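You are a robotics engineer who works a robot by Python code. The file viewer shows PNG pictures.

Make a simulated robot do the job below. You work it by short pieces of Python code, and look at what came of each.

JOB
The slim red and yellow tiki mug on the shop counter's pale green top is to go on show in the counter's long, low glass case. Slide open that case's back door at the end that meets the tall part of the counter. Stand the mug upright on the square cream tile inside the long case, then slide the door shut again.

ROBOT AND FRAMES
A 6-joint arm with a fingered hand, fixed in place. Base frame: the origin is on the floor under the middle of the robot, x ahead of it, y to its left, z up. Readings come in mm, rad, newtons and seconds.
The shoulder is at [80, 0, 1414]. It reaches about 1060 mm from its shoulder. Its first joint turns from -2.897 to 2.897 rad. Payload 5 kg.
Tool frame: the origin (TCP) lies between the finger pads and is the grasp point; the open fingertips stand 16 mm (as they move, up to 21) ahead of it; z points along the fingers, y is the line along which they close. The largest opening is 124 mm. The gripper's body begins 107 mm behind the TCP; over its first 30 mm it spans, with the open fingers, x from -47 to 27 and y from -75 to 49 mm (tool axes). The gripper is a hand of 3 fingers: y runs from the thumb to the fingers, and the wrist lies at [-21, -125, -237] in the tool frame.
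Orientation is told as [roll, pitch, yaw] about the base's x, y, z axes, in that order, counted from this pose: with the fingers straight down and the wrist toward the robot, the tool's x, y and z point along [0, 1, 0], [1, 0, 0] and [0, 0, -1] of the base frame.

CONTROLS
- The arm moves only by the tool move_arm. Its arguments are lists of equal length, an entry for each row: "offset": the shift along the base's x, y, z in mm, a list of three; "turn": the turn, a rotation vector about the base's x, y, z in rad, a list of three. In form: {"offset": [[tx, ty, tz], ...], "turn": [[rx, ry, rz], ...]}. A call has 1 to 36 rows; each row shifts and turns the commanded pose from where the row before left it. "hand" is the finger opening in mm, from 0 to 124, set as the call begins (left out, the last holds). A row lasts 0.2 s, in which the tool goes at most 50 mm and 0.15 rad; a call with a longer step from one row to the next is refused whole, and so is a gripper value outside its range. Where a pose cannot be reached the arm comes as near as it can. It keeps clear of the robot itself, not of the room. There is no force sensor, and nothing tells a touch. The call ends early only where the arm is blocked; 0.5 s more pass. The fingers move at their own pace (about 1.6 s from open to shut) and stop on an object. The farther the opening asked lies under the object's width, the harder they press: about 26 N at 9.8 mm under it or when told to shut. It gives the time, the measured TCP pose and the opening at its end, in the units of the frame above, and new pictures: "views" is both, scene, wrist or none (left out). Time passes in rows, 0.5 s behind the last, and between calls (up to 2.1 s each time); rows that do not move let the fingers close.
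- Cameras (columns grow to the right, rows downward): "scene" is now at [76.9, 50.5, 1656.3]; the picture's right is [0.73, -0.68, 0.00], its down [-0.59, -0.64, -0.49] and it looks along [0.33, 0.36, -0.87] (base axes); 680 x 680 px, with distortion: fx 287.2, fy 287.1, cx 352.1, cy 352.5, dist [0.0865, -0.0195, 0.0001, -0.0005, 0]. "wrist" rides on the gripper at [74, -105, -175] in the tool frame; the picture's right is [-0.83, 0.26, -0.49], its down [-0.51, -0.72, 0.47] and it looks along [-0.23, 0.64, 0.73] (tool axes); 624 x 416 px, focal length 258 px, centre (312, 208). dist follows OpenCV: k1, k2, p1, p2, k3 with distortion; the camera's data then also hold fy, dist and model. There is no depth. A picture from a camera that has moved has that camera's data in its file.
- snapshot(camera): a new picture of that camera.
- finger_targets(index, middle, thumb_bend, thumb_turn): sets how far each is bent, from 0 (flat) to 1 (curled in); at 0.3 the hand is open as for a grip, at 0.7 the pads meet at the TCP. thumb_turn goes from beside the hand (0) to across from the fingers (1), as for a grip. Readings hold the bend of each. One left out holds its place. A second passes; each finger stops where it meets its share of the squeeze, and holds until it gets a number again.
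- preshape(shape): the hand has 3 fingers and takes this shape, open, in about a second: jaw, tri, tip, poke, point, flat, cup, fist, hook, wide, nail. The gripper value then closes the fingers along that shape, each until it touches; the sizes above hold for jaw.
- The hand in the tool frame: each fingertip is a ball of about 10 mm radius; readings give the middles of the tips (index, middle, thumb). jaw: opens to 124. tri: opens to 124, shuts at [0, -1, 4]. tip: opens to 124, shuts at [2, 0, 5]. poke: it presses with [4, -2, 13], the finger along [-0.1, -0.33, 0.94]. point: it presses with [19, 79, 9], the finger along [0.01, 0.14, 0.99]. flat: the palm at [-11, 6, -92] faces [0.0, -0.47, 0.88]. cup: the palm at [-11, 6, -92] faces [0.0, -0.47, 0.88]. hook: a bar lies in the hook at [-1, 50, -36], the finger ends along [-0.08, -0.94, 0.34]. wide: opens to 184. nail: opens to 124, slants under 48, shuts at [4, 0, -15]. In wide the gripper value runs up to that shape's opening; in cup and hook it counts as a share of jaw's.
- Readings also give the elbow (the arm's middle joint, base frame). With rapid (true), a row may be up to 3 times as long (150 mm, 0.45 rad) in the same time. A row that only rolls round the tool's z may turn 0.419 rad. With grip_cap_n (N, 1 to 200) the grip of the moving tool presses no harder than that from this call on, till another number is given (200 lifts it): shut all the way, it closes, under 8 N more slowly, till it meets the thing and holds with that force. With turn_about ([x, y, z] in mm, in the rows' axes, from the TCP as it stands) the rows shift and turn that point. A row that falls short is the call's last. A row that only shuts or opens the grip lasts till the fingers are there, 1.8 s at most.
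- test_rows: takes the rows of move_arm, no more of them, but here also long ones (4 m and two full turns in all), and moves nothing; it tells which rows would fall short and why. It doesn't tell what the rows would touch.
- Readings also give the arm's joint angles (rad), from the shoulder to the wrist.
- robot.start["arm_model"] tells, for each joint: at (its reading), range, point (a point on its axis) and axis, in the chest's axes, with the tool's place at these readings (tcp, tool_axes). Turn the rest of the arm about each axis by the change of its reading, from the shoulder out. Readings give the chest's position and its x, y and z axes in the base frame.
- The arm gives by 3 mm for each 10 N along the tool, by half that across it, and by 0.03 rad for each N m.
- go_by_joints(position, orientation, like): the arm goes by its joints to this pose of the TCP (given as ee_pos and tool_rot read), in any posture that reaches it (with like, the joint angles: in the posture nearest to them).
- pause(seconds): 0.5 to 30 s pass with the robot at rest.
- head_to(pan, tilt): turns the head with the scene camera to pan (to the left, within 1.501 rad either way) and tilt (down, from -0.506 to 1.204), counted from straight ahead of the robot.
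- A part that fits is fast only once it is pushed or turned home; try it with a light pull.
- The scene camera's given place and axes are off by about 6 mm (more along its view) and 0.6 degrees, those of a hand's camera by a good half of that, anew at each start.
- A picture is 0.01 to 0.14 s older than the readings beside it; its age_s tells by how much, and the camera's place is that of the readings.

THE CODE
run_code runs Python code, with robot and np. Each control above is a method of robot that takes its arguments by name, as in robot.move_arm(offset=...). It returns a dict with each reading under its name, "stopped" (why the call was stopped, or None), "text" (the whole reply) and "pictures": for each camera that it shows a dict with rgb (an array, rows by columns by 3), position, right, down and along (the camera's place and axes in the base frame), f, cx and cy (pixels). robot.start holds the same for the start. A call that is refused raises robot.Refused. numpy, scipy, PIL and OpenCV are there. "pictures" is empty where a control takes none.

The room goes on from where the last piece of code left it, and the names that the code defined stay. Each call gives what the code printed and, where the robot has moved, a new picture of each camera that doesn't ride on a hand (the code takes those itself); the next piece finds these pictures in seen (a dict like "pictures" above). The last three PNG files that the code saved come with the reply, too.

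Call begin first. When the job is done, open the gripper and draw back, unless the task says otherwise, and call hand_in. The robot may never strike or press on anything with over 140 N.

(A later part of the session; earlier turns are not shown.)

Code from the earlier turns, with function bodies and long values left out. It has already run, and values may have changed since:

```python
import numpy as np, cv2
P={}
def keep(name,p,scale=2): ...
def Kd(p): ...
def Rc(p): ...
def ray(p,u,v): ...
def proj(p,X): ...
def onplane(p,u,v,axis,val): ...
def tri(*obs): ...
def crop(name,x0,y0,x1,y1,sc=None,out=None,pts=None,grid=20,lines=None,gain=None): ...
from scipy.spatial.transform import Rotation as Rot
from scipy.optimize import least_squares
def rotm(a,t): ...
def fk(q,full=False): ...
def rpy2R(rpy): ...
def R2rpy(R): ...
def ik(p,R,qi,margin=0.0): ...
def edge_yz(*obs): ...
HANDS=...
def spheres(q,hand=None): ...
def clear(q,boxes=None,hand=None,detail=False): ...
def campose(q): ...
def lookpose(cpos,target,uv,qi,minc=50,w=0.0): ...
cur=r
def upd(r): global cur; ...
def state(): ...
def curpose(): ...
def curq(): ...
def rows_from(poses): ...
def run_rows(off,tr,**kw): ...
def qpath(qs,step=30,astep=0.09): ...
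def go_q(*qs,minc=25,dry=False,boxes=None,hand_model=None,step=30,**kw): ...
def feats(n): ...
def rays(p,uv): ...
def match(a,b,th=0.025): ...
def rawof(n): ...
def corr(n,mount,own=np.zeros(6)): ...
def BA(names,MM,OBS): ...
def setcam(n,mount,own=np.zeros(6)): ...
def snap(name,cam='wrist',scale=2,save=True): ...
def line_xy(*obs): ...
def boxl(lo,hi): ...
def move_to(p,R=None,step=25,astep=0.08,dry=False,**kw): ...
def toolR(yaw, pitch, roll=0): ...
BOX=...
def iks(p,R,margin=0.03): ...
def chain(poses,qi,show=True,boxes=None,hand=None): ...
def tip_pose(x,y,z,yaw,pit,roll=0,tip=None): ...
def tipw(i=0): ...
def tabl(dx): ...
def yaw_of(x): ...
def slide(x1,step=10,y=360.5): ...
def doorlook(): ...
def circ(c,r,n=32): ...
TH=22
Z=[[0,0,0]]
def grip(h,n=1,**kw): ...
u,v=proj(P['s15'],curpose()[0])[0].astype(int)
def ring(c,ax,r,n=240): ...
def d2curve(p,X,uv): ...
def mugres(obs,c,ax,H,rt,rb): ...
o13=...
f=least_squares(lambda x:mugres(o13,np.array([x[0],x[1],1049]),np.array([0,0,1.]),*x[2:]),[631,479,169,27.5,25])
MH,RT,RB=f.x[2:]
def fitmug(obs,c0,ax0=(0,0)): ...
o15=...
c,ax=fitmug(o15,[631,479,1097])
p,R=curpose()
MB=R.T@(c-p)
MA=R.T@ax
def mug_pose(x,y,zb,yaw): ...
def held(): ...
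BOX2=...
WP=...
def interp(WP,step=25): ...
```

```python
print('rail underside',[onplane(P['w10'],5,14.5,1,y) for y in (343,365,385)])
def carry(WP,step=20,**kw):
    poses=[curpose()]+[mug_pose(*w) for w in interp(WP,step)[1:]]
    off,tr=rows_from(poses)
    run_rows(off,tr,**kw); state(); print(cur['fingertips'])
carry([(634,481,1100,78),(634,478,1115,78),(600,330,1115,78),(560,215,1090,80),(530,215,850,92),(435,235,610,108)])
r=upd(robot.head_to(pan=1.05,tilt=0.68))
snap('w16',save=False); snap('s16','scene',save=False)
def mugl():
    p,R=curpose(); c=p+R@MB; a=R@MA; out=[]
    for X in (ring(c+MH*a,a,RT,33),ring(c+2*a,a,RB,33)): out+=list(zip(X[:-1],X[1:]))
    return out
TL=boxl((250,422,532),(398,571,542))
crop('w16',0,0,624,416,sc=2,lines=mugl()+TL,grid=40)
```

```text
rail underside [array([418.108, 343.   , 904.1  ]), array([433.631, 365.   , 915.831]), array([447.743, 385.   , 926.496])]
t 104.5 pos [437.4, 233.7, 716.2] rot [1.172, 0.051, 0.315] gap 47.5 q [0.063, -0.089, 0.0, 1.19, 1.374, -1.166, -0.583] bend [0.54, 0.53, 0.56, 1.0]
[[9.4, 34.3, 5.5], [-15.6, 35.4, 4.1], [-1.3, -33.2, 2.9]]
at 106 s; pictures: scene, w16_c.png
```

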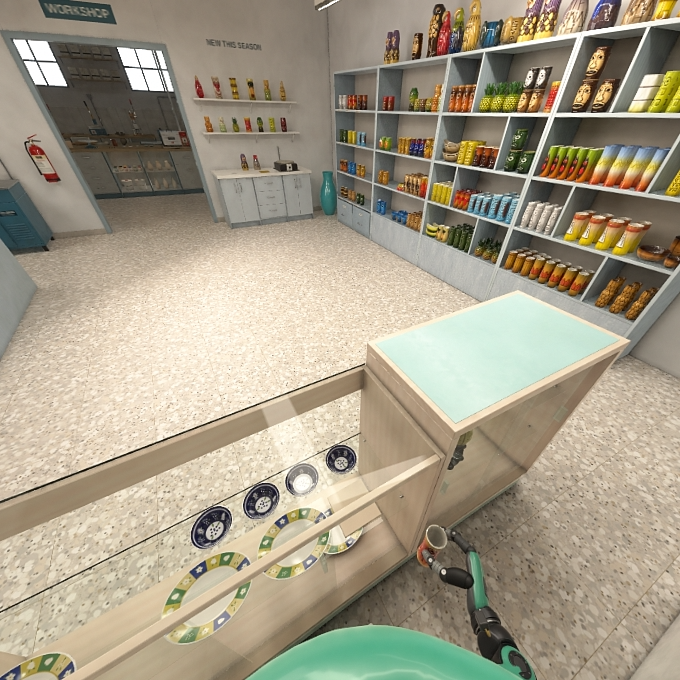

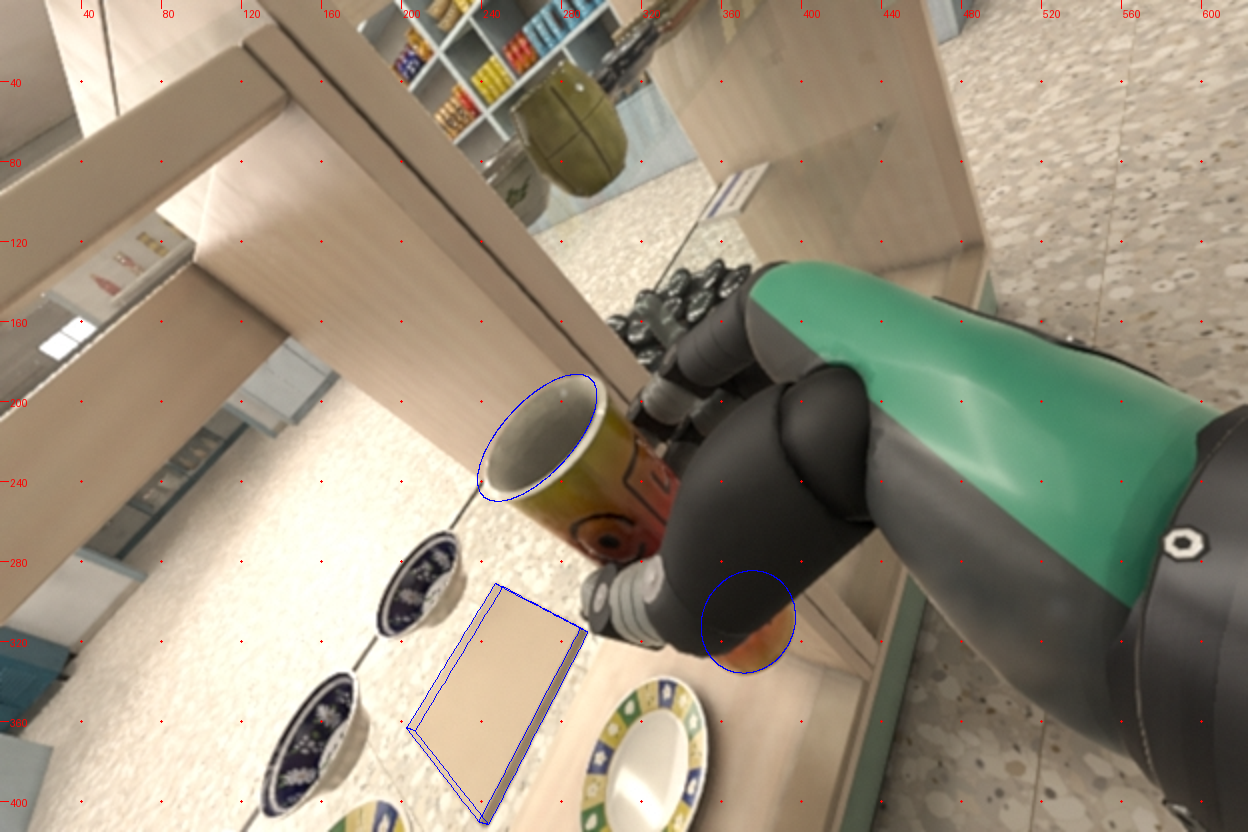

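```python
crop('w16',220,160,420,360,sc=6,grid=10)
u,v=proj(P['s16'],curpose()[0])[0].astype(int)
crop('s16',u-40,v-40,u+50,v+50,sc=11,grid=10)
print(onplane(P['w16'],143,48,0,513.5),onplane(P['w16'],121,22,0,513.5))
```

```text
[513.5   346.308 913.279] [513.5   341.556 933.784]
at 106 s; pictures: w16_c.png, s16_c.png
```

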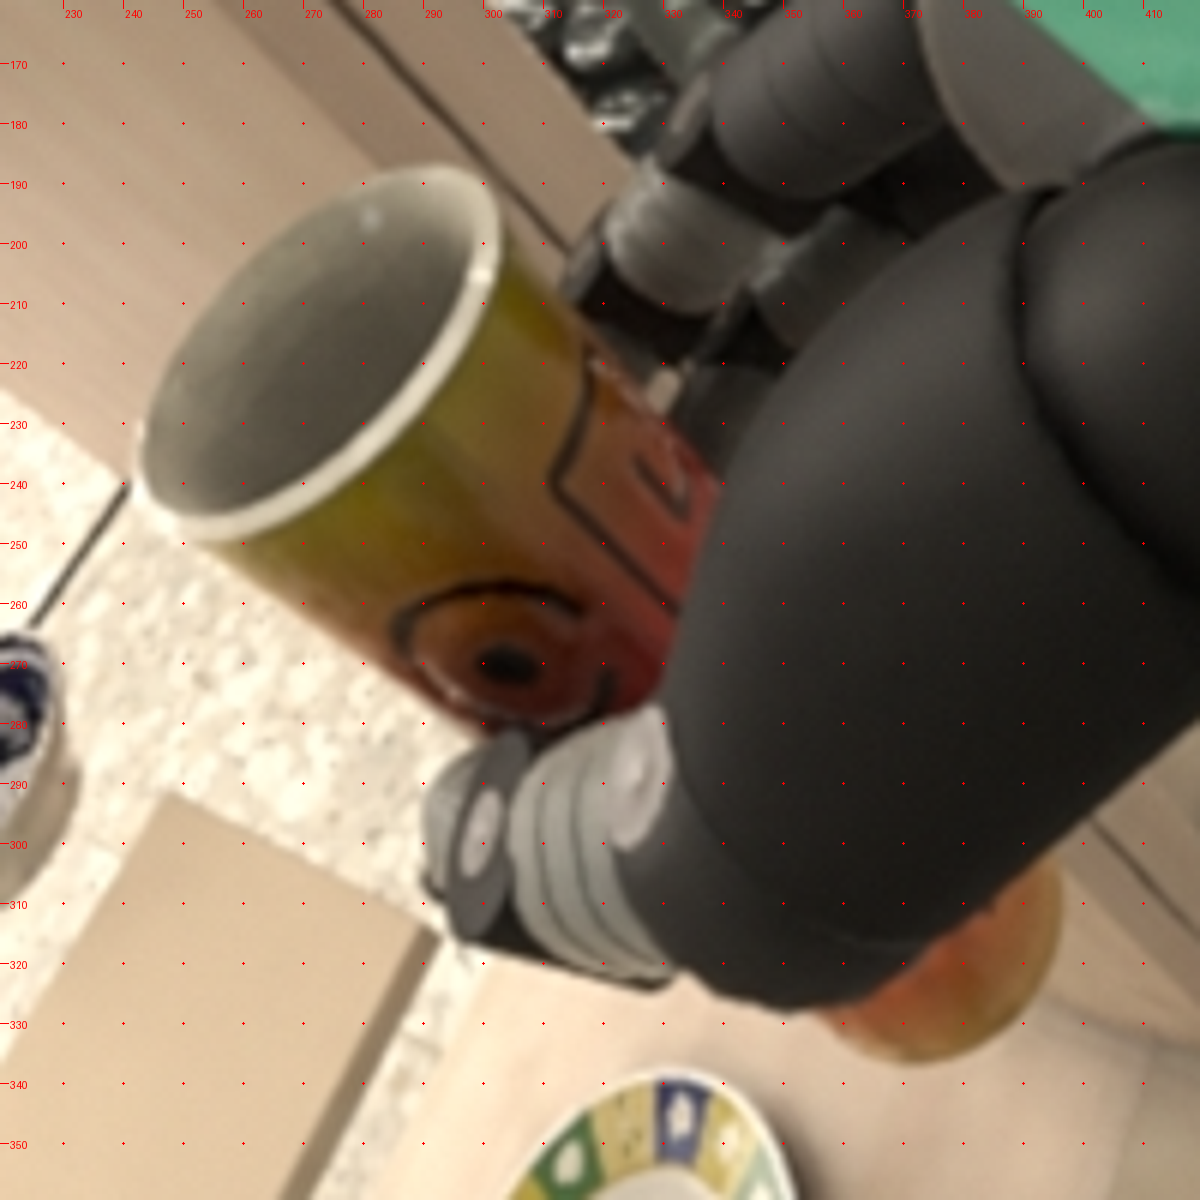

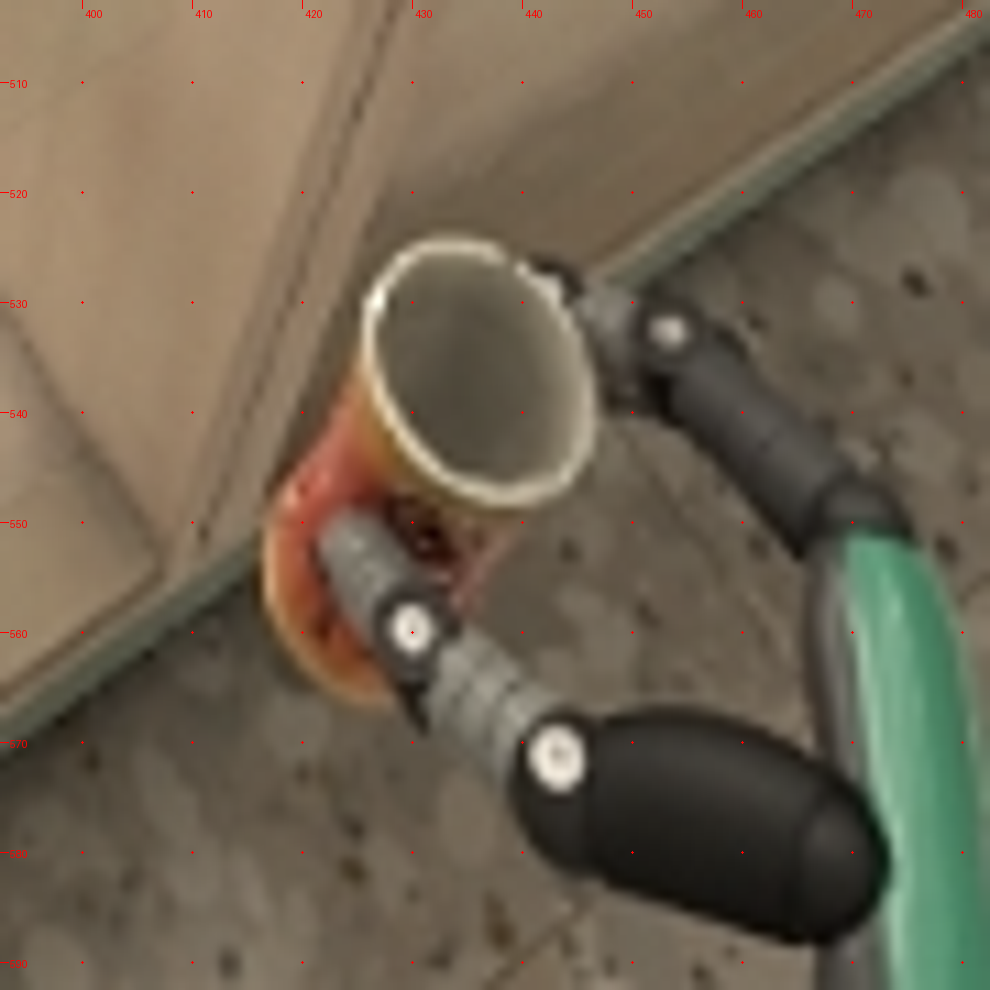

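```python
o16=[('w16',[(242,236),(245,245.5),(254,249.7),(265,246.8),(279,238),(290,226.5),(299,213),(303,200),(300.5,190.5),(293,186.7),(281,189.2),(261,202.5),(249,217.5)],[(396.5,310),(393.7,322),(386,332),(372,336.8)]),
     ('s16',[(425.3,533),(433.5,523.8),(446.7,539),(438.5,548.5),(429,543.5),(442.7,529.5)],[(416.5,554),(419,562),(425,566.7)])]
c,ax=fitmug(o16,[435,235,610]); fitmug(o16[:1],[435,235,610])
p,R=curpose(); MB=R.T@(c-p); MA=R.T@ax; print(MB,MA)
BOX2['top']=([-720,341,908],[530,800,952])
WP=[(*c,108),(372,330,592,114),(342,415,580,114),(324,496,576,114)]
Q=chain([mug_pose(*w) for w in interp(WP,50)],curq(),boxes=BOX2,hand=held())
```

```text
base [434.562 236.82  607.871] axis [ 0.011 -0.021  1.   ] tilt 1.35 maxres 0.95
base [434.713 236.557 608.165] axis [ 0.01  -0.022  1.   ] tilt 1.39 maxres 0.91
[-98.303   3.763  45.808] [ 0.911 -0.046 -0.409]
[436. 236. 716.] [ 0.05  -0.099  0.     1.215  1.358 -1.143 -0.577] 0.0 {'tall': 63.5, 'column': 74.8}
[415. 267. 711.] [-0.047 -0.12   0.     1.218  1.389 -1.085 -0.583] 0.0 {'tall': 40.5, 'column': 66.2}
[395. 298. 706.] [-0.152 -0.133  0.     1.213  1.426 -1.021 -0.592] 0.0 {'tall': 36.4, 'shelf': 86.2, 'column': 61.0}
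[374. 329. 700.] [-0.264 -0.137  0.     1.2    1.469 -0.951 -0.603] 0.0 {'tall': 43.6, 'shelf': 59.3, 'column': 59.8}
[359. 372. 694.] [-0.422 -0.126  0.     1.17   1.557 -0.813 -0.618] 0.0 {'tall': 50.3, 'shelf': 31.0, 'plate': 89.6, 'column': 64.7}
[344. 414. 688.] [-0.577 -0.099  0.     1.123  1.663 -0.681 -0.654] 0.0 {'tall': 65.3, 'door': 75.3, 'top': 87.8, 'shelf': 21.0, 'plate': 70.6, 'column': 75.3}
[335. 455. 686.] [-0.703 -0.054  0.     1.069  1.76  -0.576 -0.693] 0.0 {'tall': 74.3, 'door': 76.6, 'top': 63.5, 'shelf': 19.0, 'plate': 61.3, 'column': 80.6}
[326. 495. 684.] [-0.814  0.005  0.     0.998  1.88  -0.488 -0.763] 0.0 {'tall': 83.3, 'door': 74.4, 'top': 53.7, 'shelf': 17.0, 'plate': 52.1, 'bowls': 70.1, 'column': 85.2}
at 106 s; pictures: none, as the robot has not moved
```

```python
carry(WP[:3],step=14)
snap('w17',save=False); crop('w17',0,0,624,416,sc=2,lines=mugl()+TL,grid=40)
carry(WP[2:],step=12)
snap('w18',save=False); snap('s18','scene',save=False)
crop('w18',180,140,460,416,sc=4,grid=10)
u,v=proj(P['s18'],curpose()[0])[0].astype(int)
crop('s18',u-60,v-50,u+90,v+130,sc=6,grid=10)
p,R=curpose(); print(p+R@MB,R@MA)
```

```text
t 109.4 pos [342.4, 415.6, 688.2] rot [1.146, 0.043, 0.414] gap 48.0 q [-0.581, -0.105, 0.0, 1.133, 1.663, -0.672, -0.653] bend [0.54, 0.54, 0.56, 1.0]
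[[7.5, 34.4, 5.2], [-16.0, 36.2, 3.8], [0.0, -33.4, 3.7]]
t 111.3 pos [326.9, 494.1, 685.6] rot [1.153, 0.051, 0.422] gap 48.0 q [-0.806, 0.002, 0.0, 1.004, 1.862, -0.497, -0.745] bend [0.54, 0.54, 0.56, 1.0]
[[7.5, 34.4, 5.2], [-16.0, 36.2, 3.8], [0.0, -33.4, 3.7]]
[324.474 495.183 577.116] [ 0.006 -0.002  1.   ]
at 111 s; pictures: scene, w17_c.png, w18_c.png, s18_c.png
```

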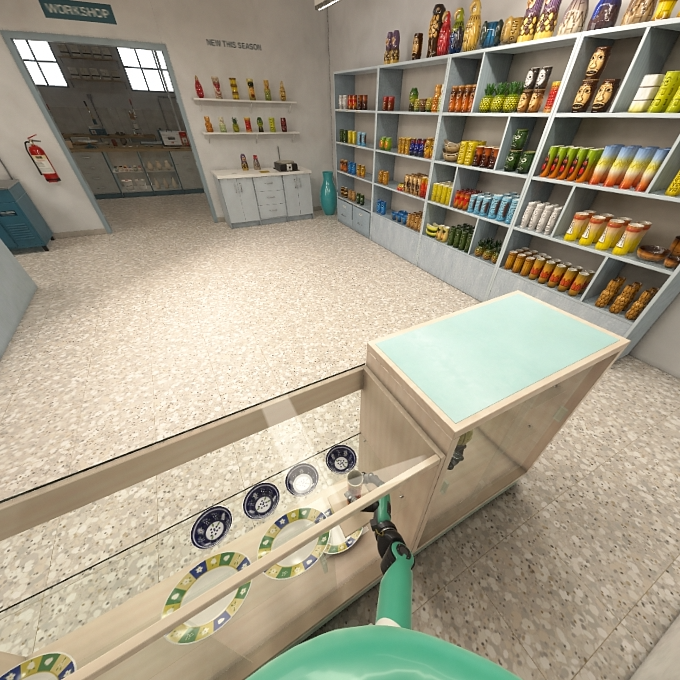

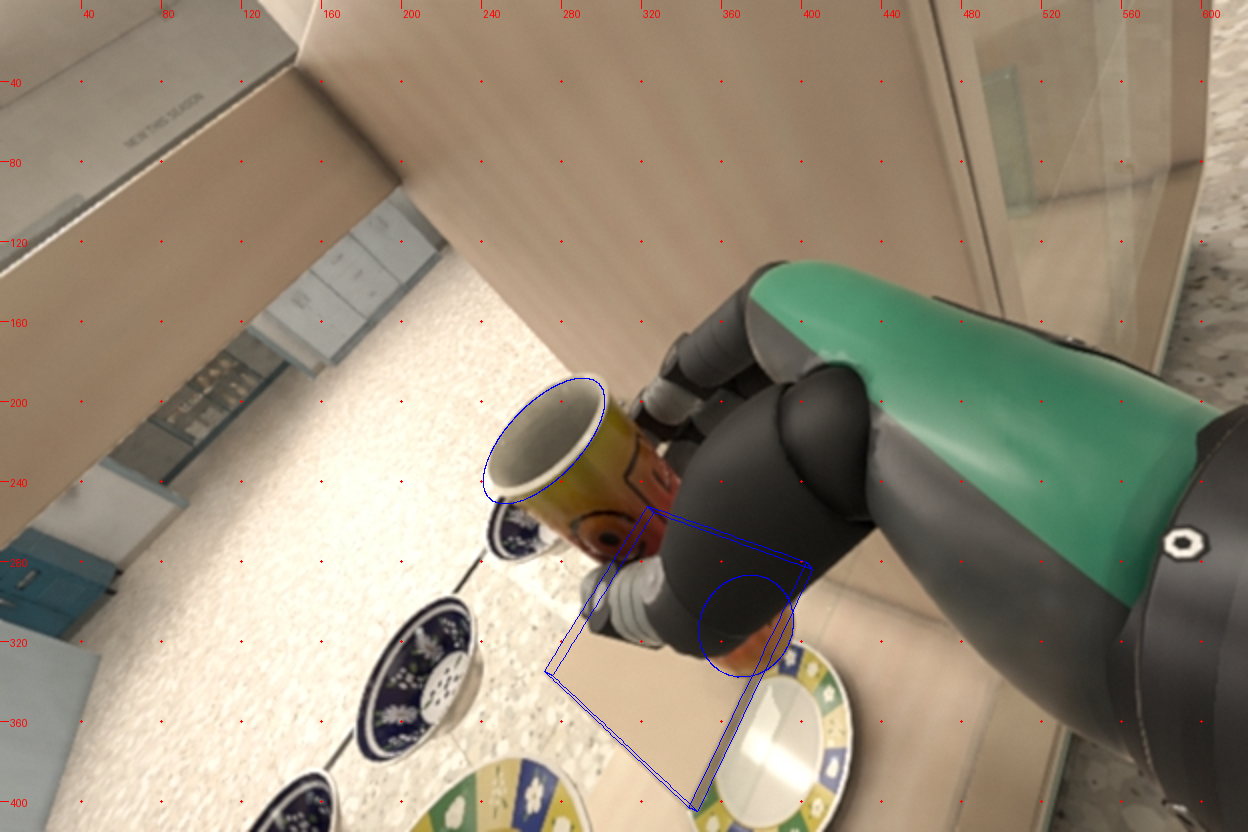

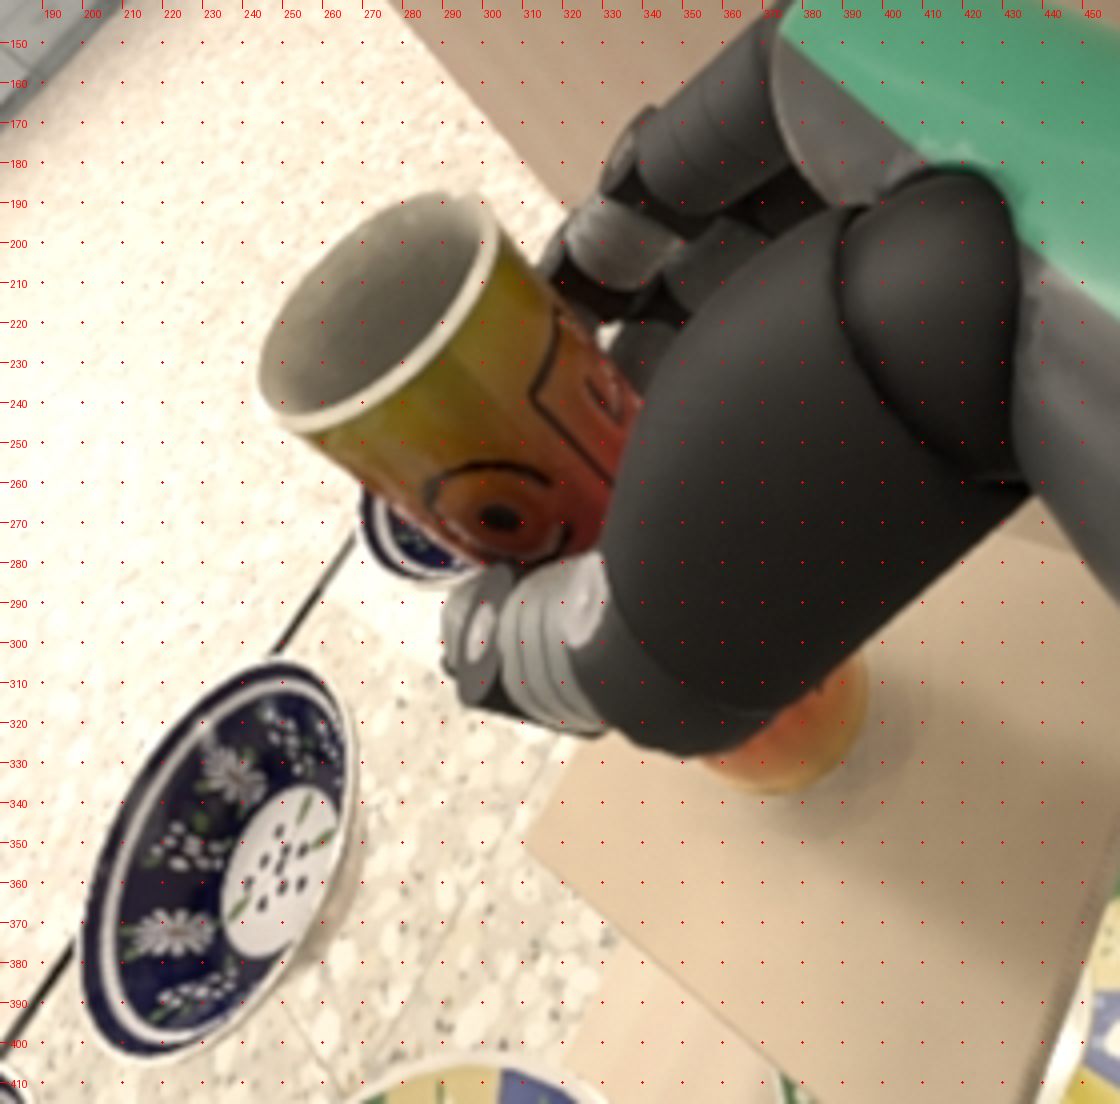

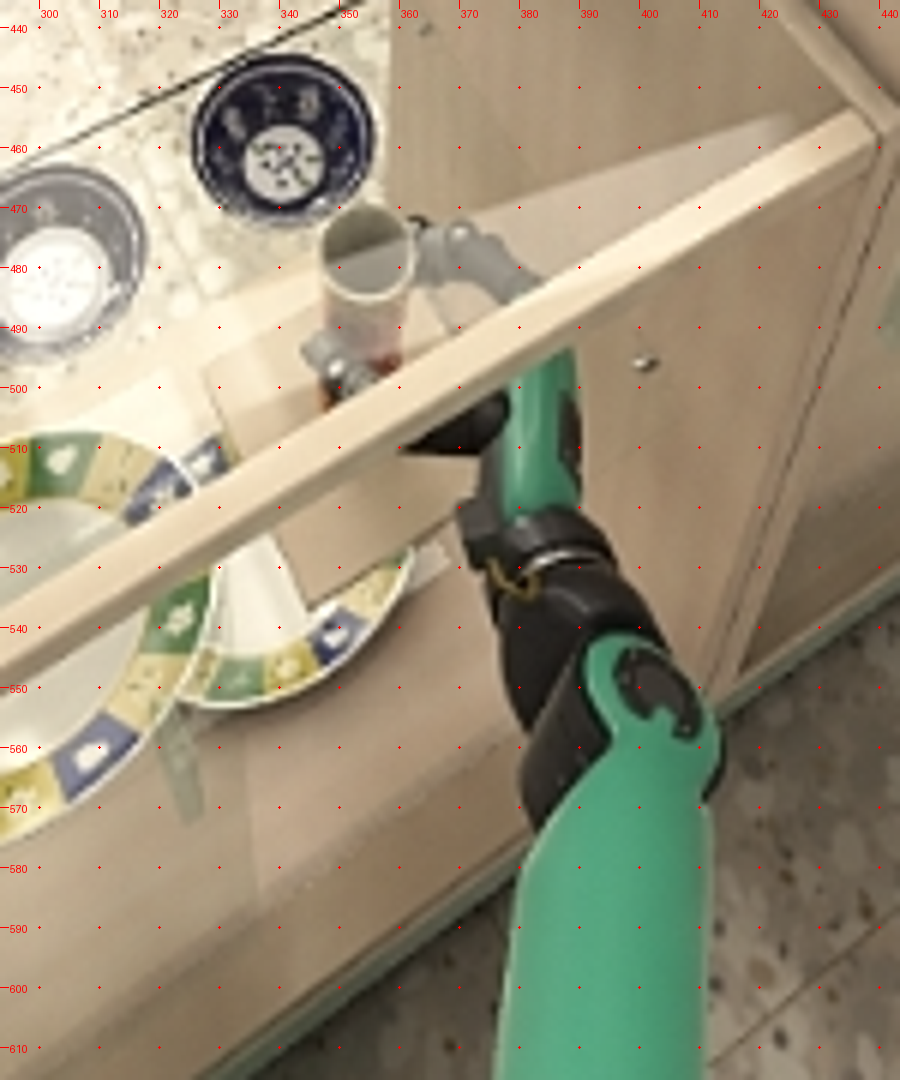

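```python
o18=[('w18',[(243.3,234),(246.5,244),(255.5,247.8),(266,245),(280,236.5),(291,225.5),(300,212.5),(304,199.5),(301.5,190),(294,186.5),(282,188.7),(262,202),(250,216.5)],[(396.3,312),(393.5,323),(386,333),(372,338)]),
     ('s18',[(346.7,477.5),(362.5,477.5),(354.5,469),(354.5,485.5)],[])]
c,ax=fitmug(o18,[324,496,577])
p,R=curpose(); MB=R.T@(c-p); MA=R.T@ax; print(MB,MA)
print('tile corner',onplane(P['w18'],310,351.5,2,542))
move_to(*mug_pose(324,496,549,114),step=6)
def chk(n):
    snap(n,save=False); p,R=curpose(); print(p+R@MB,R@MA)
    crop(n,220,160,440,380,sc=5,grid=20,lines=circ((324,496,542),RB-1.5))
chk('w19')
```

```text
base [323.26  495.494 576.565] axis [ 0.021 -0.002  1.   ] tilt 1.23 maxres 1.15
[-98.534   2.812  46.764] [ 0.909 -0.032 -0.416]
tile corner [248.659 570.654 542.   ]
t 112.8 pos [325.8, 495.3, 656.6] rot [1.139, 0.027, 0.413] gap 48.0 q [-0.822, 0.061, 0.0, 0.833, 2.094, -0.518, -1.014] bend [0.54, 0.54, 0.56, 1.0]
[325.182 496.378 547.503] [-0.006  0.001  1.   ]
at 113 s; pictures: scene, w19_c.png
```

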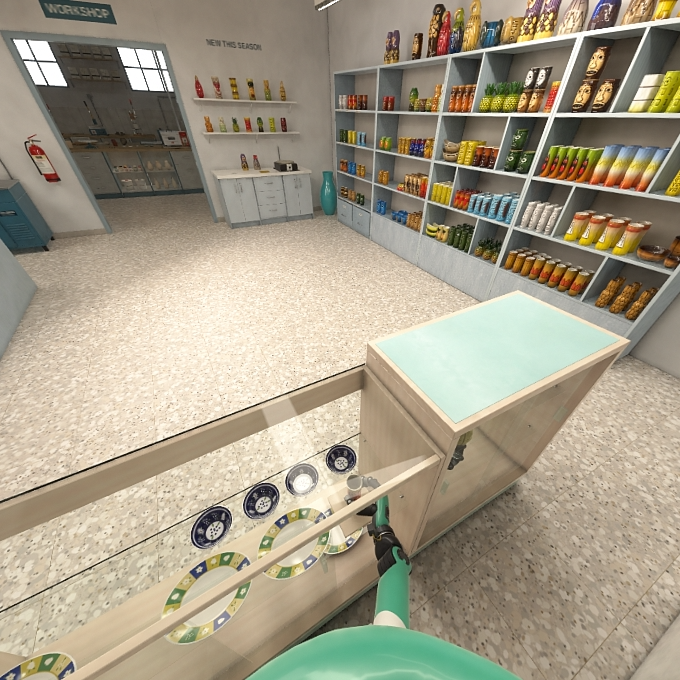

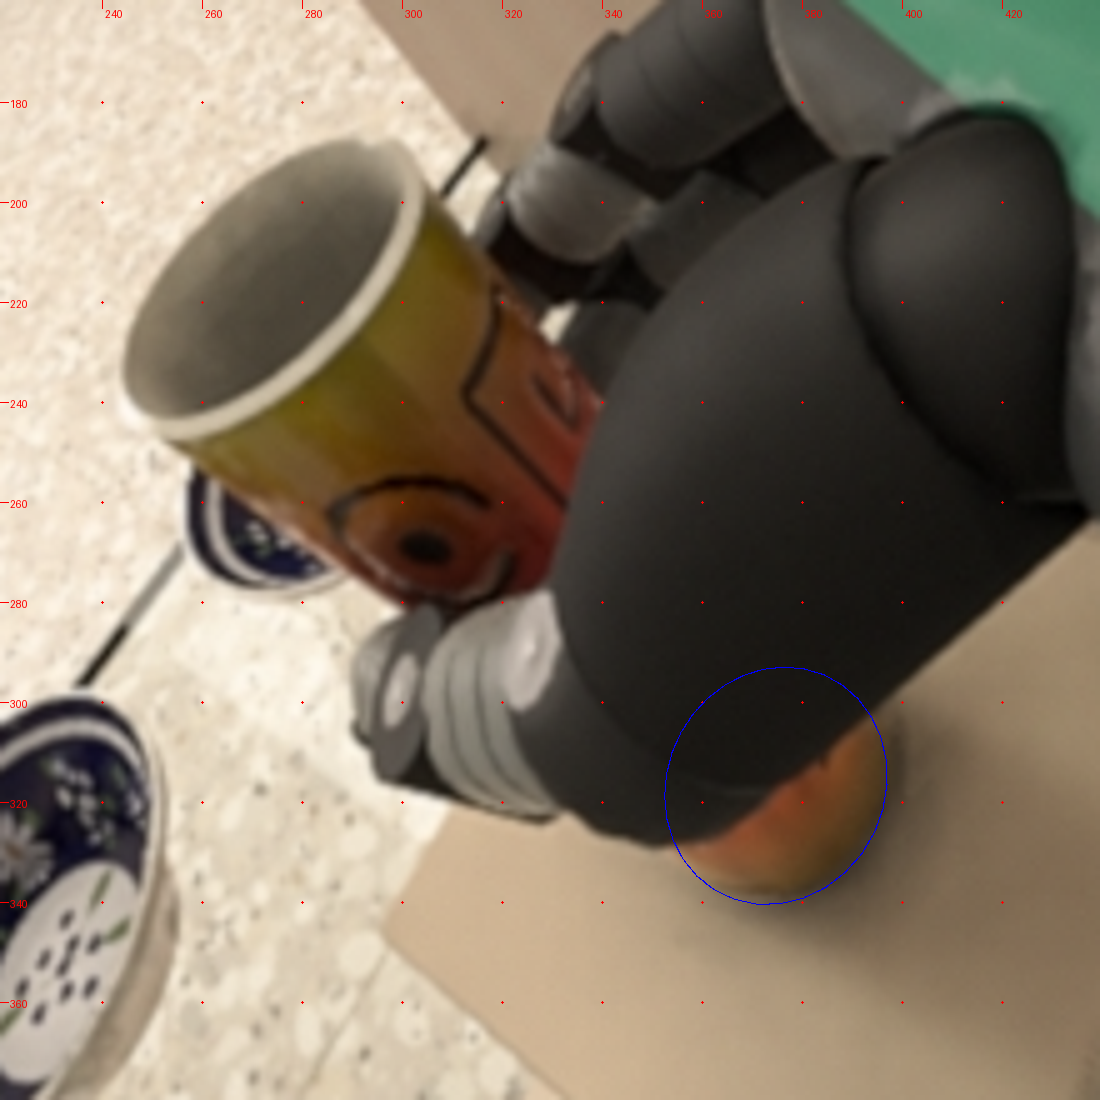

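```python
def shift(a,b,box=(283,240,322,277)):
    A=cv2.cvtColor(P[a]['rgb'],cv2.COLOR_RGB2GRAY).astype(np.float32);B=cv2.cvtColor(P[b]['rgb'],cv2.COLOR_RGB2GRAY).astype(np.float32)
    x0,y0,x1,y1=box; up=lambda I:cv2.resize(I,None,fx=5,fy=5,interpolation=cv2.INTER_CUBIC)
    m=cv2.matchTemplate(up(B[y0-8:y1+8,x0-8:x1+8]),up(A[y0:y1,x0:x1]),cv2.TM_CCOEFF_NORMED)
    return np.array(cv2.minMaxLoc(m)[3])/5-8
for i in range(4):
    upd(robot.move_arm(offset=[[0,0,-2]],turn=Z)); snap('w20',save=False); p,R=curpose()
    sh=shift('w19','w20'); print(cur['ee_pos'],cur['tool_rot'],(p+R@MB).round(1),sh,cur['fingertips'])
    if np.abs(sh).max()>0.7: break
chk('w20')
```

```text
[325.2, 495.1, 655.8] [1.137, 0.03, 0.412] [324.4 495.8 546.7] [-0.2 -0.2] [[7.5, 34.4, 5.2], [-16.0, 36.2, 3.8], [0.0, -33.4, 3.7]]
[326.3, 495.2, 653.5] [1.137, 0.03, 0.412] [325.5 495.9 544.4] [-0.4 -0.2] [[7.5, 34.4, 5.2], [-16.0, 36.2, 3.8], [0.0, -33.4, 3.7]]
[327.1, 495.3, 652.6] [1.139, 0.03, 0.412] [326.2 496.2 543.5] [-1.2 -0.6] [[7.5, 34.4, 5.2], [-14.8, 36.1, 4.0], [1.6, -34.3, 3.0]]
[326.183 496.248 543.504] [-0.003  0.002  1.   ]
at 114 s; pictures: scene, w20_c.png
```

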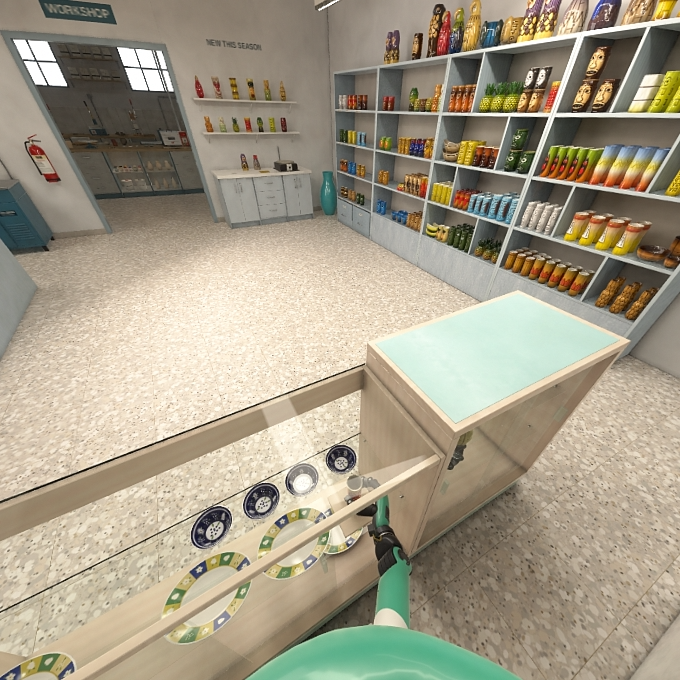

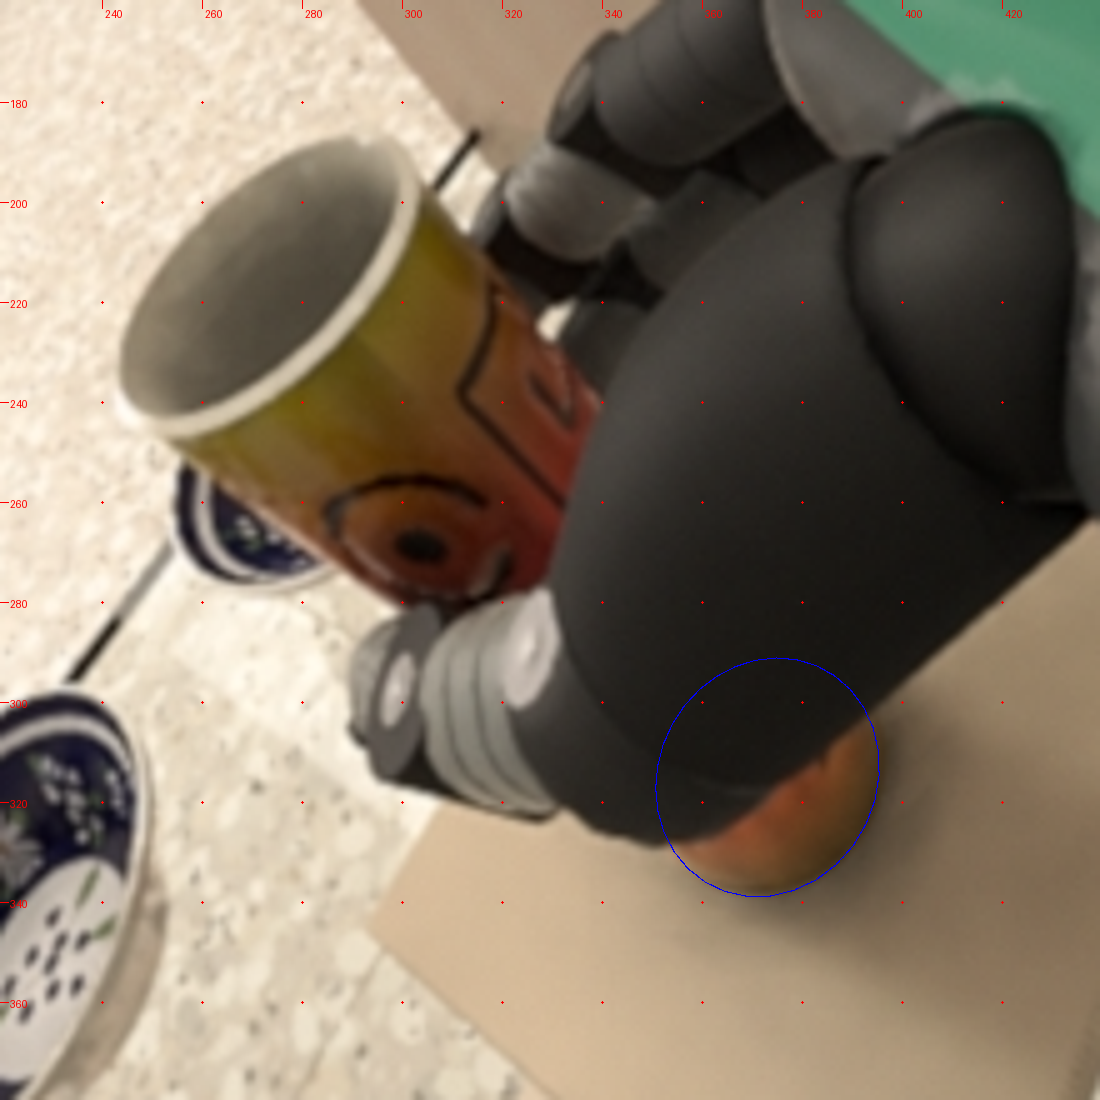

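```python
MUG=np.array([325.,496]); hz=np.array([np.cos(np.radians(114)),np.sin(np.radians(114)),0])
grip(46,n=2); grip(53,n=2); grip(62,n=2); grip(96,n=1)
upd(robot.pause(seconds=1.0))
snap('w21',save=False)
crop('w21',200,140,460,400,sc=4,grid=20,lines=circ((325,496,542),RB-1.5)+circ((325,496,542+MH),RT))
```

```text
t 115.3 pos [326.7, 495.1, 652.9] rot [1.14, 0.026, 0.412] gap 48.5 q [-0.82, 0.077, 0.0, 0.796, 2.124, -0.532, -1.049] bend [0.54, 0.53, 0.55, 1.0]
[[8.1, 35.7, 4.5], [-14.5, 36.4, 4.9], [-0.2, -35.2, 4.2]] [array([ 37.5,   5.7, 657.5]), array([ 37.3,  -3.4, 636.7]), array([ 34.1,   2.5, 651.9])]
t 116.0 pos [325.6, 494.8, 652.1] rot [1.138, 0.026, 0.412] gap 51.7 q [-0.82, 0.079, 0.0, 0.791, 2.129, -0.532, -1.056] bend [0.52, 0.51, 0.54, 1.0]
[[7.9, 37.2, 5.3], [-14.5, 38.0, 5.1], [-0.5, -35.4, 3.5]] [array([ 38. ,   6.5, 656.1]), array([ 37.8,  -3.1, 635.8]), array([ 35.4,   1.9, 651.1])]
t 116.7 pos [325.4, 494.8, 652.0] rot [1.136, 0.028, 0.412] gap 62.1 q [-0.822, 0.079, 0.0, 0.791, 2.131, -0.532, -1.056] bend [0.5, 0.49, 0.51, 1.0]
[[8.8, 40.6, 4.4], [-14.9, 40.7, 5.6], [-0.4, -41.6, 3.2]] [array([ 41.1,   6.2, 657. ]), array([ 40.2,  -2.7, 635. ]), array([ 41.8,   1.8, 651.5])]
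t 117.5 pos [325.5, 494.8, 652.1] rot [1.136, 0.028, 0.412] gap 96.5 q [-0.822, 0.079, 0.0, 0.791, 2.131, -0.532, -1.056] bend [0.39, 0.39, 0.39, 0.99]
[[8.6, 57.6, 4.1], [-14.9, 57.4, 4.8], [-0.5, -58.7, 4.5]] [array([ 58. ,   5.6, 656.6]), array([ 57. ,  -3.6, 635. ]), array([ 58.8,   3. , 651.4])]
at 119 s; pictures: scene, w21_c.png
```

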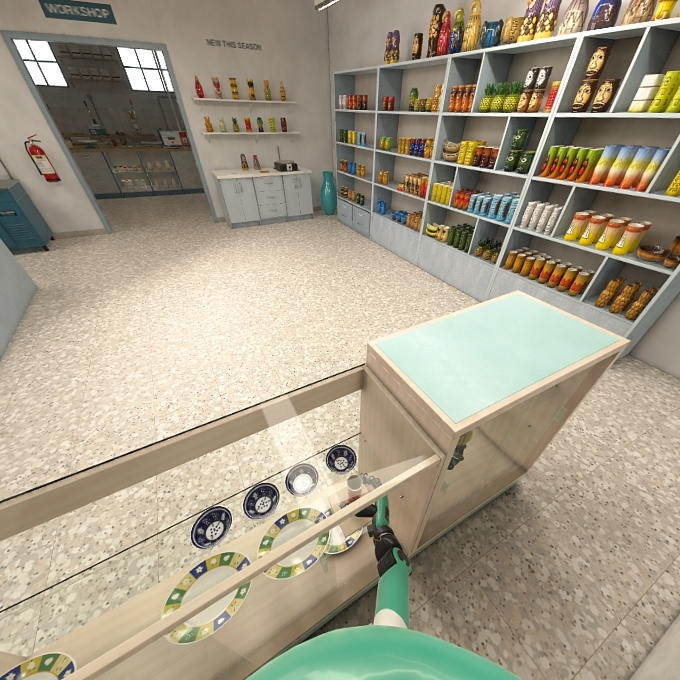

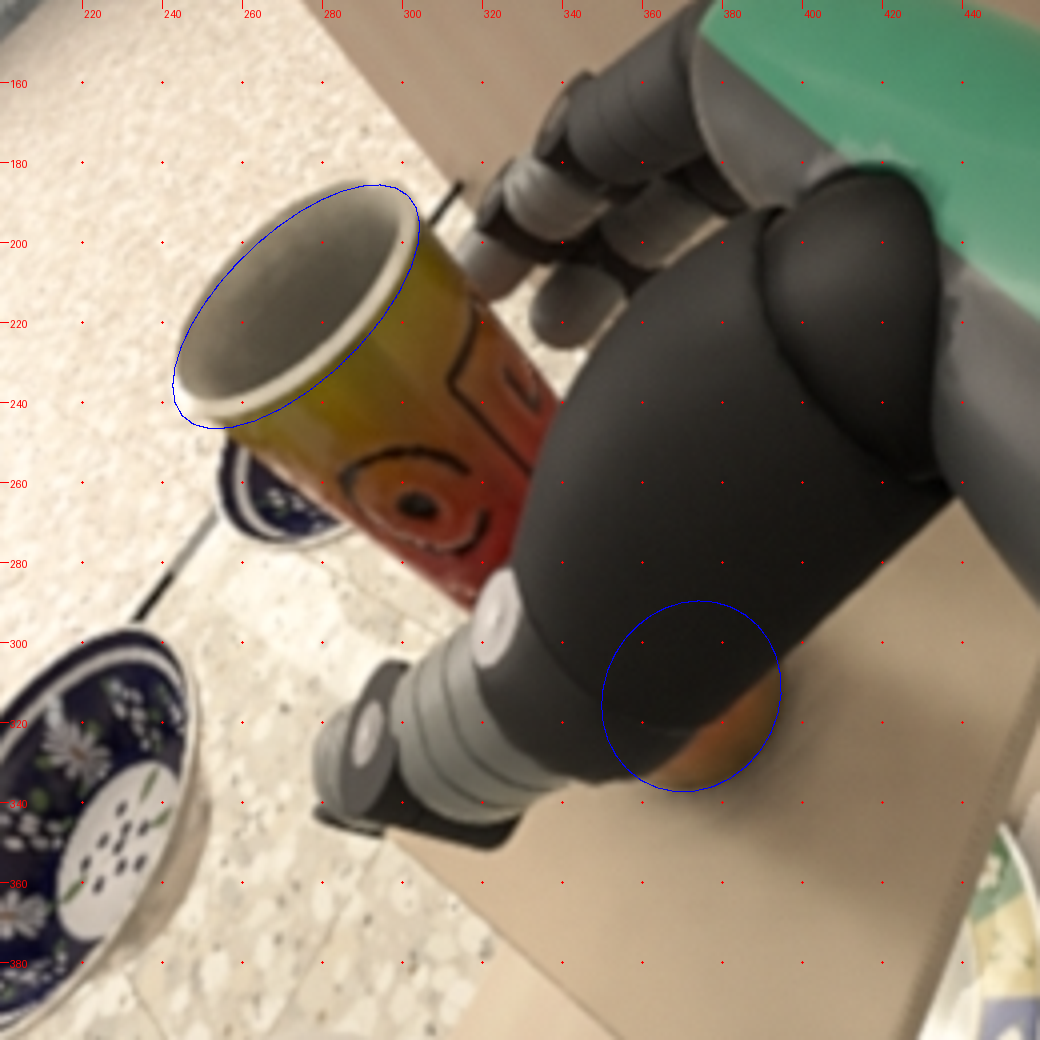

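```python
p,R=curpose()
W=[p-70*hz+[0,0,8],np.array([368,330,670.]),np.array([400,250,690.])]
chain([(w,R) for w in W],curq(),boxes=BOX2)
move_to(W[0],step=10); move_to(W[1],step=18); move_to(W[2],step=20)
snap('w22',save=False)
crop('w22',0,0,624,416,sc=2,grid=40,lines=circ((325,496,542),RB-1.5)+circ((325,496,542+MH),RT)+TL)
```

```text
[354. 431. 660.] [-0.611 -0.001  0.     0.919  1.832 -0.661 -0.857] 0.0 {'tall': 55.6, 'door': 87.0, 'shelf': 84.5, 'plate': 84.4, 'column': 86.2}
[368. 330. 670.] [-0.277 -0.101  0.     1.063  1.559 -0.923 -0.752] 0.0 {'tall': 49.1, 'column': 74.1}
[400. 250. 690.] [ 0.014 -0.089  0.     1.12   1.374 -1.174 -0.702] 0.0 {'tall': 61.6, 'column': 77.4}
t 120.7 pos [353.0, 431.6, 658.7] rot [1.136, 0.028, 0.412] gap 96.7 q [-0.611, -0.002, 0.0, 0.915, 1.841, -0.665, -0.867] bend [0.39, 0.39, 0.39, 0.99]
t 122.4 pos [368.2, 328.3, 672.4] rot [1.138, 0.027, 0.411] gap 96.7 q [-0.271, -0.105, 0.0, 1.07, 1.555, -0.93, -0.749] bend [0.39, 0.39, 0.39, 0.99]
t 123.8 pos [399.3, 250.1, 688.0] rot [1.14, 0.027, 0.411] gap 96.7 q [0.014, -0.087, 0.0, 1.11, 1.381, -1.173, -0.712] bend [0.39, 0.39, 0.39, 0.99]
at 124 s; pictures: scene, w22_c.png
```

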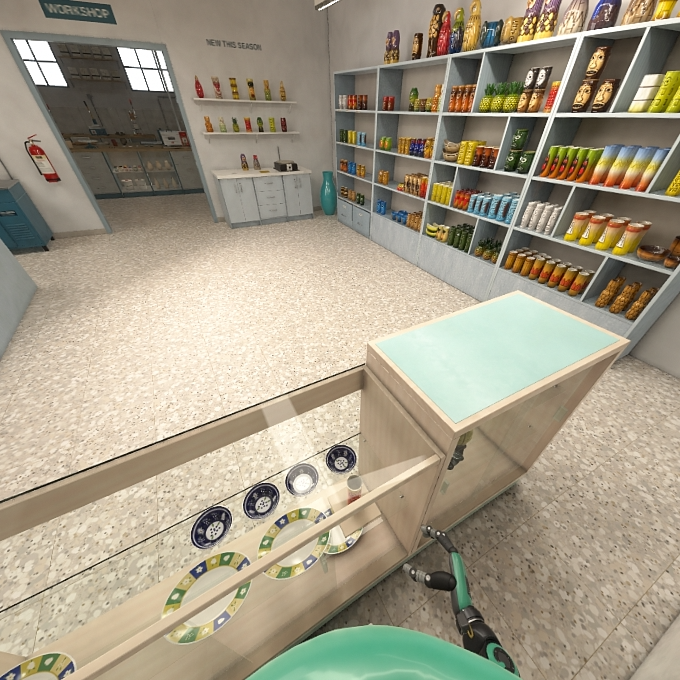

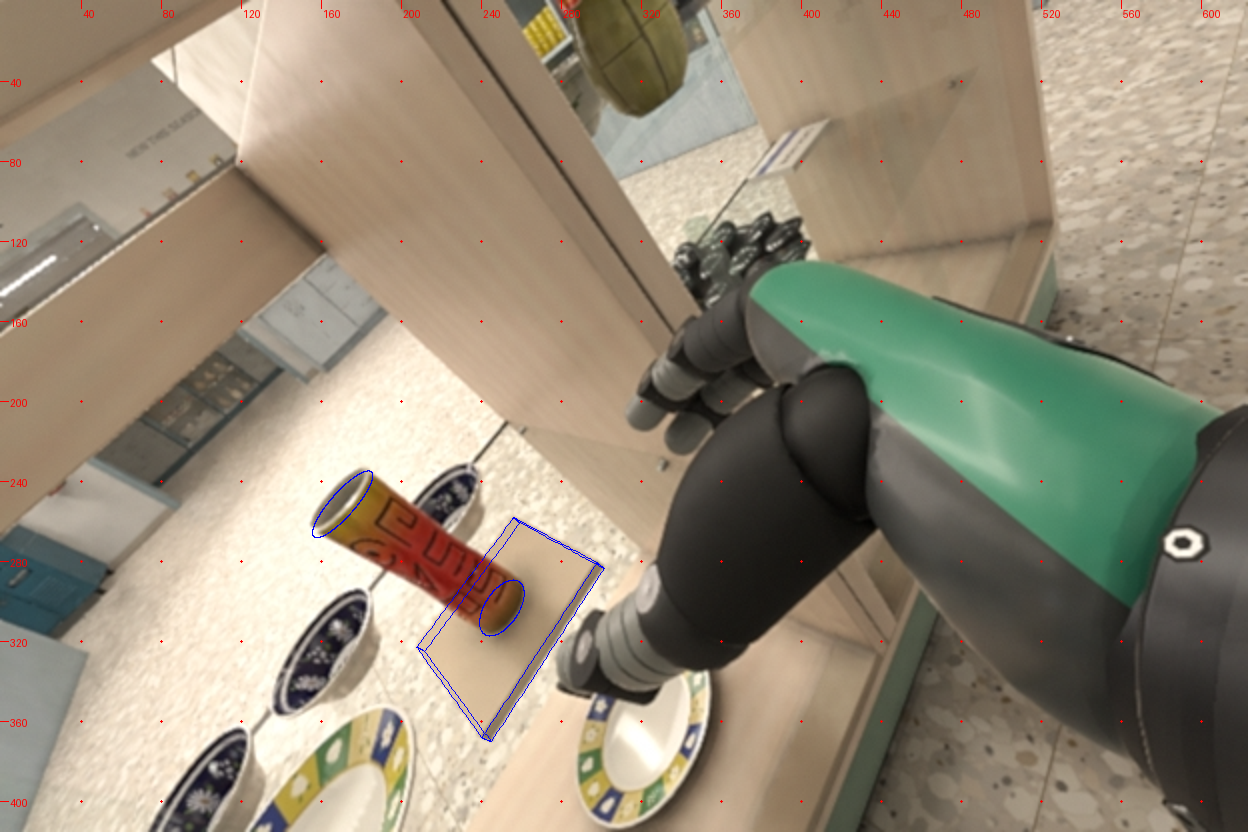

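```python
THB=np.array([-0.5,-72.6,2.0])
def yaw_c(x): return np.interp(x,[116,200,340],[94,90,68])
def th_pose(x,y,z=660): return tip_pose(x,y,z,yaw_c(x),20,tip=THB)
BOX3={'tall':BOX['tall'],'top':BOX2['top'],'shelf':BOX2['shelf'],'mug':([290,460,540],[360,530,720]),'shelves':BOX['shelves'],'base':BOX['base'],'column':BOX['column']}
qs=[-0.503,-0.037,0,0.801,-0.2,0.638,1.4]
print('push');Q=chain([th_pose(x,360) for x in np.linspace(460,116,10)],qs,boxes=BOX3)
print('approach');Q2=chain([tip_pose(x,y,660,94,20,tip=THB) for x,y in [(116,340),(116,322),(160,320),(220,310),(300,280)]],Q[-1],boxes=dict(BOX3,door=([-720,346,0],[150,385,952])))
q1=np.array([0.0,0.1,0,0.85,-0.7,-0.33,1.85]); q2=q1.copy(); q2[5]=0.35
qm=np.array([0.1,0.05,0,1.0,1.0,-0.6,-0.3])
go_q(qm,q1,q2,Q2[-1],dry=True)
```

```text
push
[527. 331. 661.] [-0.592  0.027  0.     0.801  0.172  0.471  1.224] 0.0 {'tall': 16.4, 'column': 89.3}
[488. 331. 661.] [-0.673 -0.055  0.     0.894  0.345  0.475  1.091] 0.0 {'tall': 16.4, 'column': 80.5}
[450. 331. 661.] [-0.774 -0.124  0.     0.964  0.54   0.507  0.946] 0.0 {'tall': 16.4, 'mug': 88.9, 'column': 68.0}
[412. 331. 661.] [-0.901 -0.182  0.     1.016  0.747  0.568  0.804] 0.0 {'tall': 30.6, 'mug': 86.1, 'column': 54.2}
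[376. 337. 661.] [-0.947 -0.227  0.     1.053  0.669  0.553  0.861] 0.0 {'tall': 55.4, 'mug': 86.0, 'column': 44.5}
[340. 345. 661.] [-0.985 -0.265  0.     1.081  0.547  0.533  0.95 ] 0.0 {'tall': 88.2, 'mug': 88.0, 'column': 37.6}
[303. 352. 661.] [-1.033 -0.296  0.     1.102  0.439  0.523  1.031] 0.0 {'column': 34.7}
[265. 359. 661.] [-1.119 -0.321  0.     1.118  0.423  0.53   1.045] 0.0 {'mug': 80.3, 'column': 38.7}
[227. 361. 661.] [-1.329 -0.344  0.     1.131  0.708  0.606  0.856] 0.0 {'mug': 75.8, 'column': 58.2}
[189. 363. 661.] [-1.567 -0.354  0.     1.137  0.976  0.718  0.702] 0.0 {'mug': 76.7, 'shelves': 88.2, 'column': 76.4}
approach
[189. 343. 661.] [-1.567 -0.39   0.     1.155  0.958  0.728  0.726] 0.0 {'shelves': 73.5, 'column': 76.4, 'door': -8.2}
[189. 325. 661.] [-1.566 -0.422  0.     1.169  0.94   0.738  0.748] 0.0 {'shelves': 60.9, 'column': 76.3, 'door': 9.8}
[233. 323. 661.] [-1.089 -0.406  0.     1.162  0.231  0.548  1.191] 0.0 {'shelves': 81.6, 'column': 33.2, 'door': 13.9}
[293. 313. 661.] [-0.623 -0.347  0.     1.133 -0.625  0.584  1.8  ] 0.0 {'column': -7.7, 'door': 65.1}
[373. 283. 661.] [-0.24  -0.225  0.     1.051 -1.148  0.775  2.127] 0.0 {'tall': 69.9, 'column': 24.2}
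rows 52 min clearance 24.2 at 52 {'tall': (69.9, 19), 'case': (32.2, 19), 'shelves': (182.0, 5), 'base': (372.1, 16), 'mug': (421.0, 21), 'column': (24.2, 5)}
at 124 s; pictures: none, as the robot has not moved
```

```python
def th_pose(x,y,z=652,yaw=None): return tip_pose(x,y,z,yaw_c(x) if yaw is None else yaw,18,tip=THB)
AP=[(330,300,660,80),(290,345,652,80),(215,345,652,88),(180,324,652,91),(116,322,652,94)]
Q2=chain([th_pose(*w) for w in interp(AP,35)],[-0.24,-0.225,0,1.051,-0.8,0.6,1.8],boxes=dict(BOX3,tab=([135,346,620],[152,385,704]),door=([-720,374,0],[188,385,952])))
go_q(qm,q1,hand=124,minc=20)
p2,R2=fk(q2)
r=upd(robot.go_by_joints(position=p2.tolist(),orientation=R2rpy(R2).tolist(),like=q2.tolist())); state()
go_q(Q2[0],dry=True)
```

```text
[401. 286. 661.] [-0.462 -0.232  0.     1.023 -0.484  0.576  1.726] 0.0 {'tall': 59.8, 'column': 25.6}
[381. 308. 657.] [-0.632 -0.233  0.     1.006 -0.174  0.554  1.503] 0.0 {'tall': 58.2, 'column': 30.3}
[361. 331. 653.] [-0.808 -0.223  0.     0.981  0.148  0.567  1.273] 0.0 {'tall': 68.5, 'column': 39.9}
[337. 334. 653.] [-0.857 -0.249  0.     1.     0.15   0.574  1.272] 0.0 {'column': 34.8, 'door': 68.8}
[312. 337. 653.] [-0.916 -0.273  0.     1.017  0.17   0.583  1.259] 0.0 {'column': 31.7, 'tab': 74.6, 'door': 46.0}
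[287. 341. 653.] [-0.985 -0.294  0.     1.03   0.208  0.593  1.234] 0.0 {'column': 31.6, 'tab': 49.6, 'door': 25.9}
[270. 332. 653.] [-1.009 -0.324  0.     1.048  0.2    0.605  1.241] 0.0 {'column': 28.4, 'tab': 33.5, 'door': 26.6}
[253. 324. 653.] [-1.041 -0.353  0.     1.064  0.206  0.619  1.24 ] 0.0 {'column': 28.5, 'tab': 22.0, 'door': 35.8}
[221. 324. 653.] [-1.276 -0.375  0.     1.074  0.526  0.679  1.038] 0.0 {'shelves': 84.4, 'column': 53.1, 'tab': 8.8, 'door': 36.8}
[189. 325. 653.] [-1.564 -0.386  0.     1.078  0.866  0.791  0.852] 0.0 {'shelves': 75.3, 'column': 76.2, 'tab': 16.1, 'door': 37.8}
rows 31 min clearance 41.8 at 0 {'tall': (62.0, 19), 'case': (41.8, 19), 'shelves': (194.7, 5), 'base': (404.6, 16), 'mug': (391.7, 21), 'column': (77.6, 0)}
t 130.4 pos [612.9, -7.1, 554.8] rot [0.564, 0.15, -1.022] gap 118.7 q [0.007, 0.098, 0.0, 0.862, -0.635, -0.332, 1.784] bend [0.3, 0.3, 0.33, 0.97]
t 132.0 pos [670.8, 104.7, 676.3] rot [1.114, -0.027, -0.627] gap 118.7 q [0.002, 0.098, 0.0, 0.857, -0.721, 0.344, 1.869] bend [0.3, 0.3, 0.33, 0.97]
rows 13 min clearance 25.6 at 13 {'tall': (59.8, 19), 'case': (27.0, 16), 'shelves': (169.4, 5), 'base': (372.7, 26), 'mug': (419.7, 19), 'column': (25.6, 5)}
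at 132 s; pictures: scene
```

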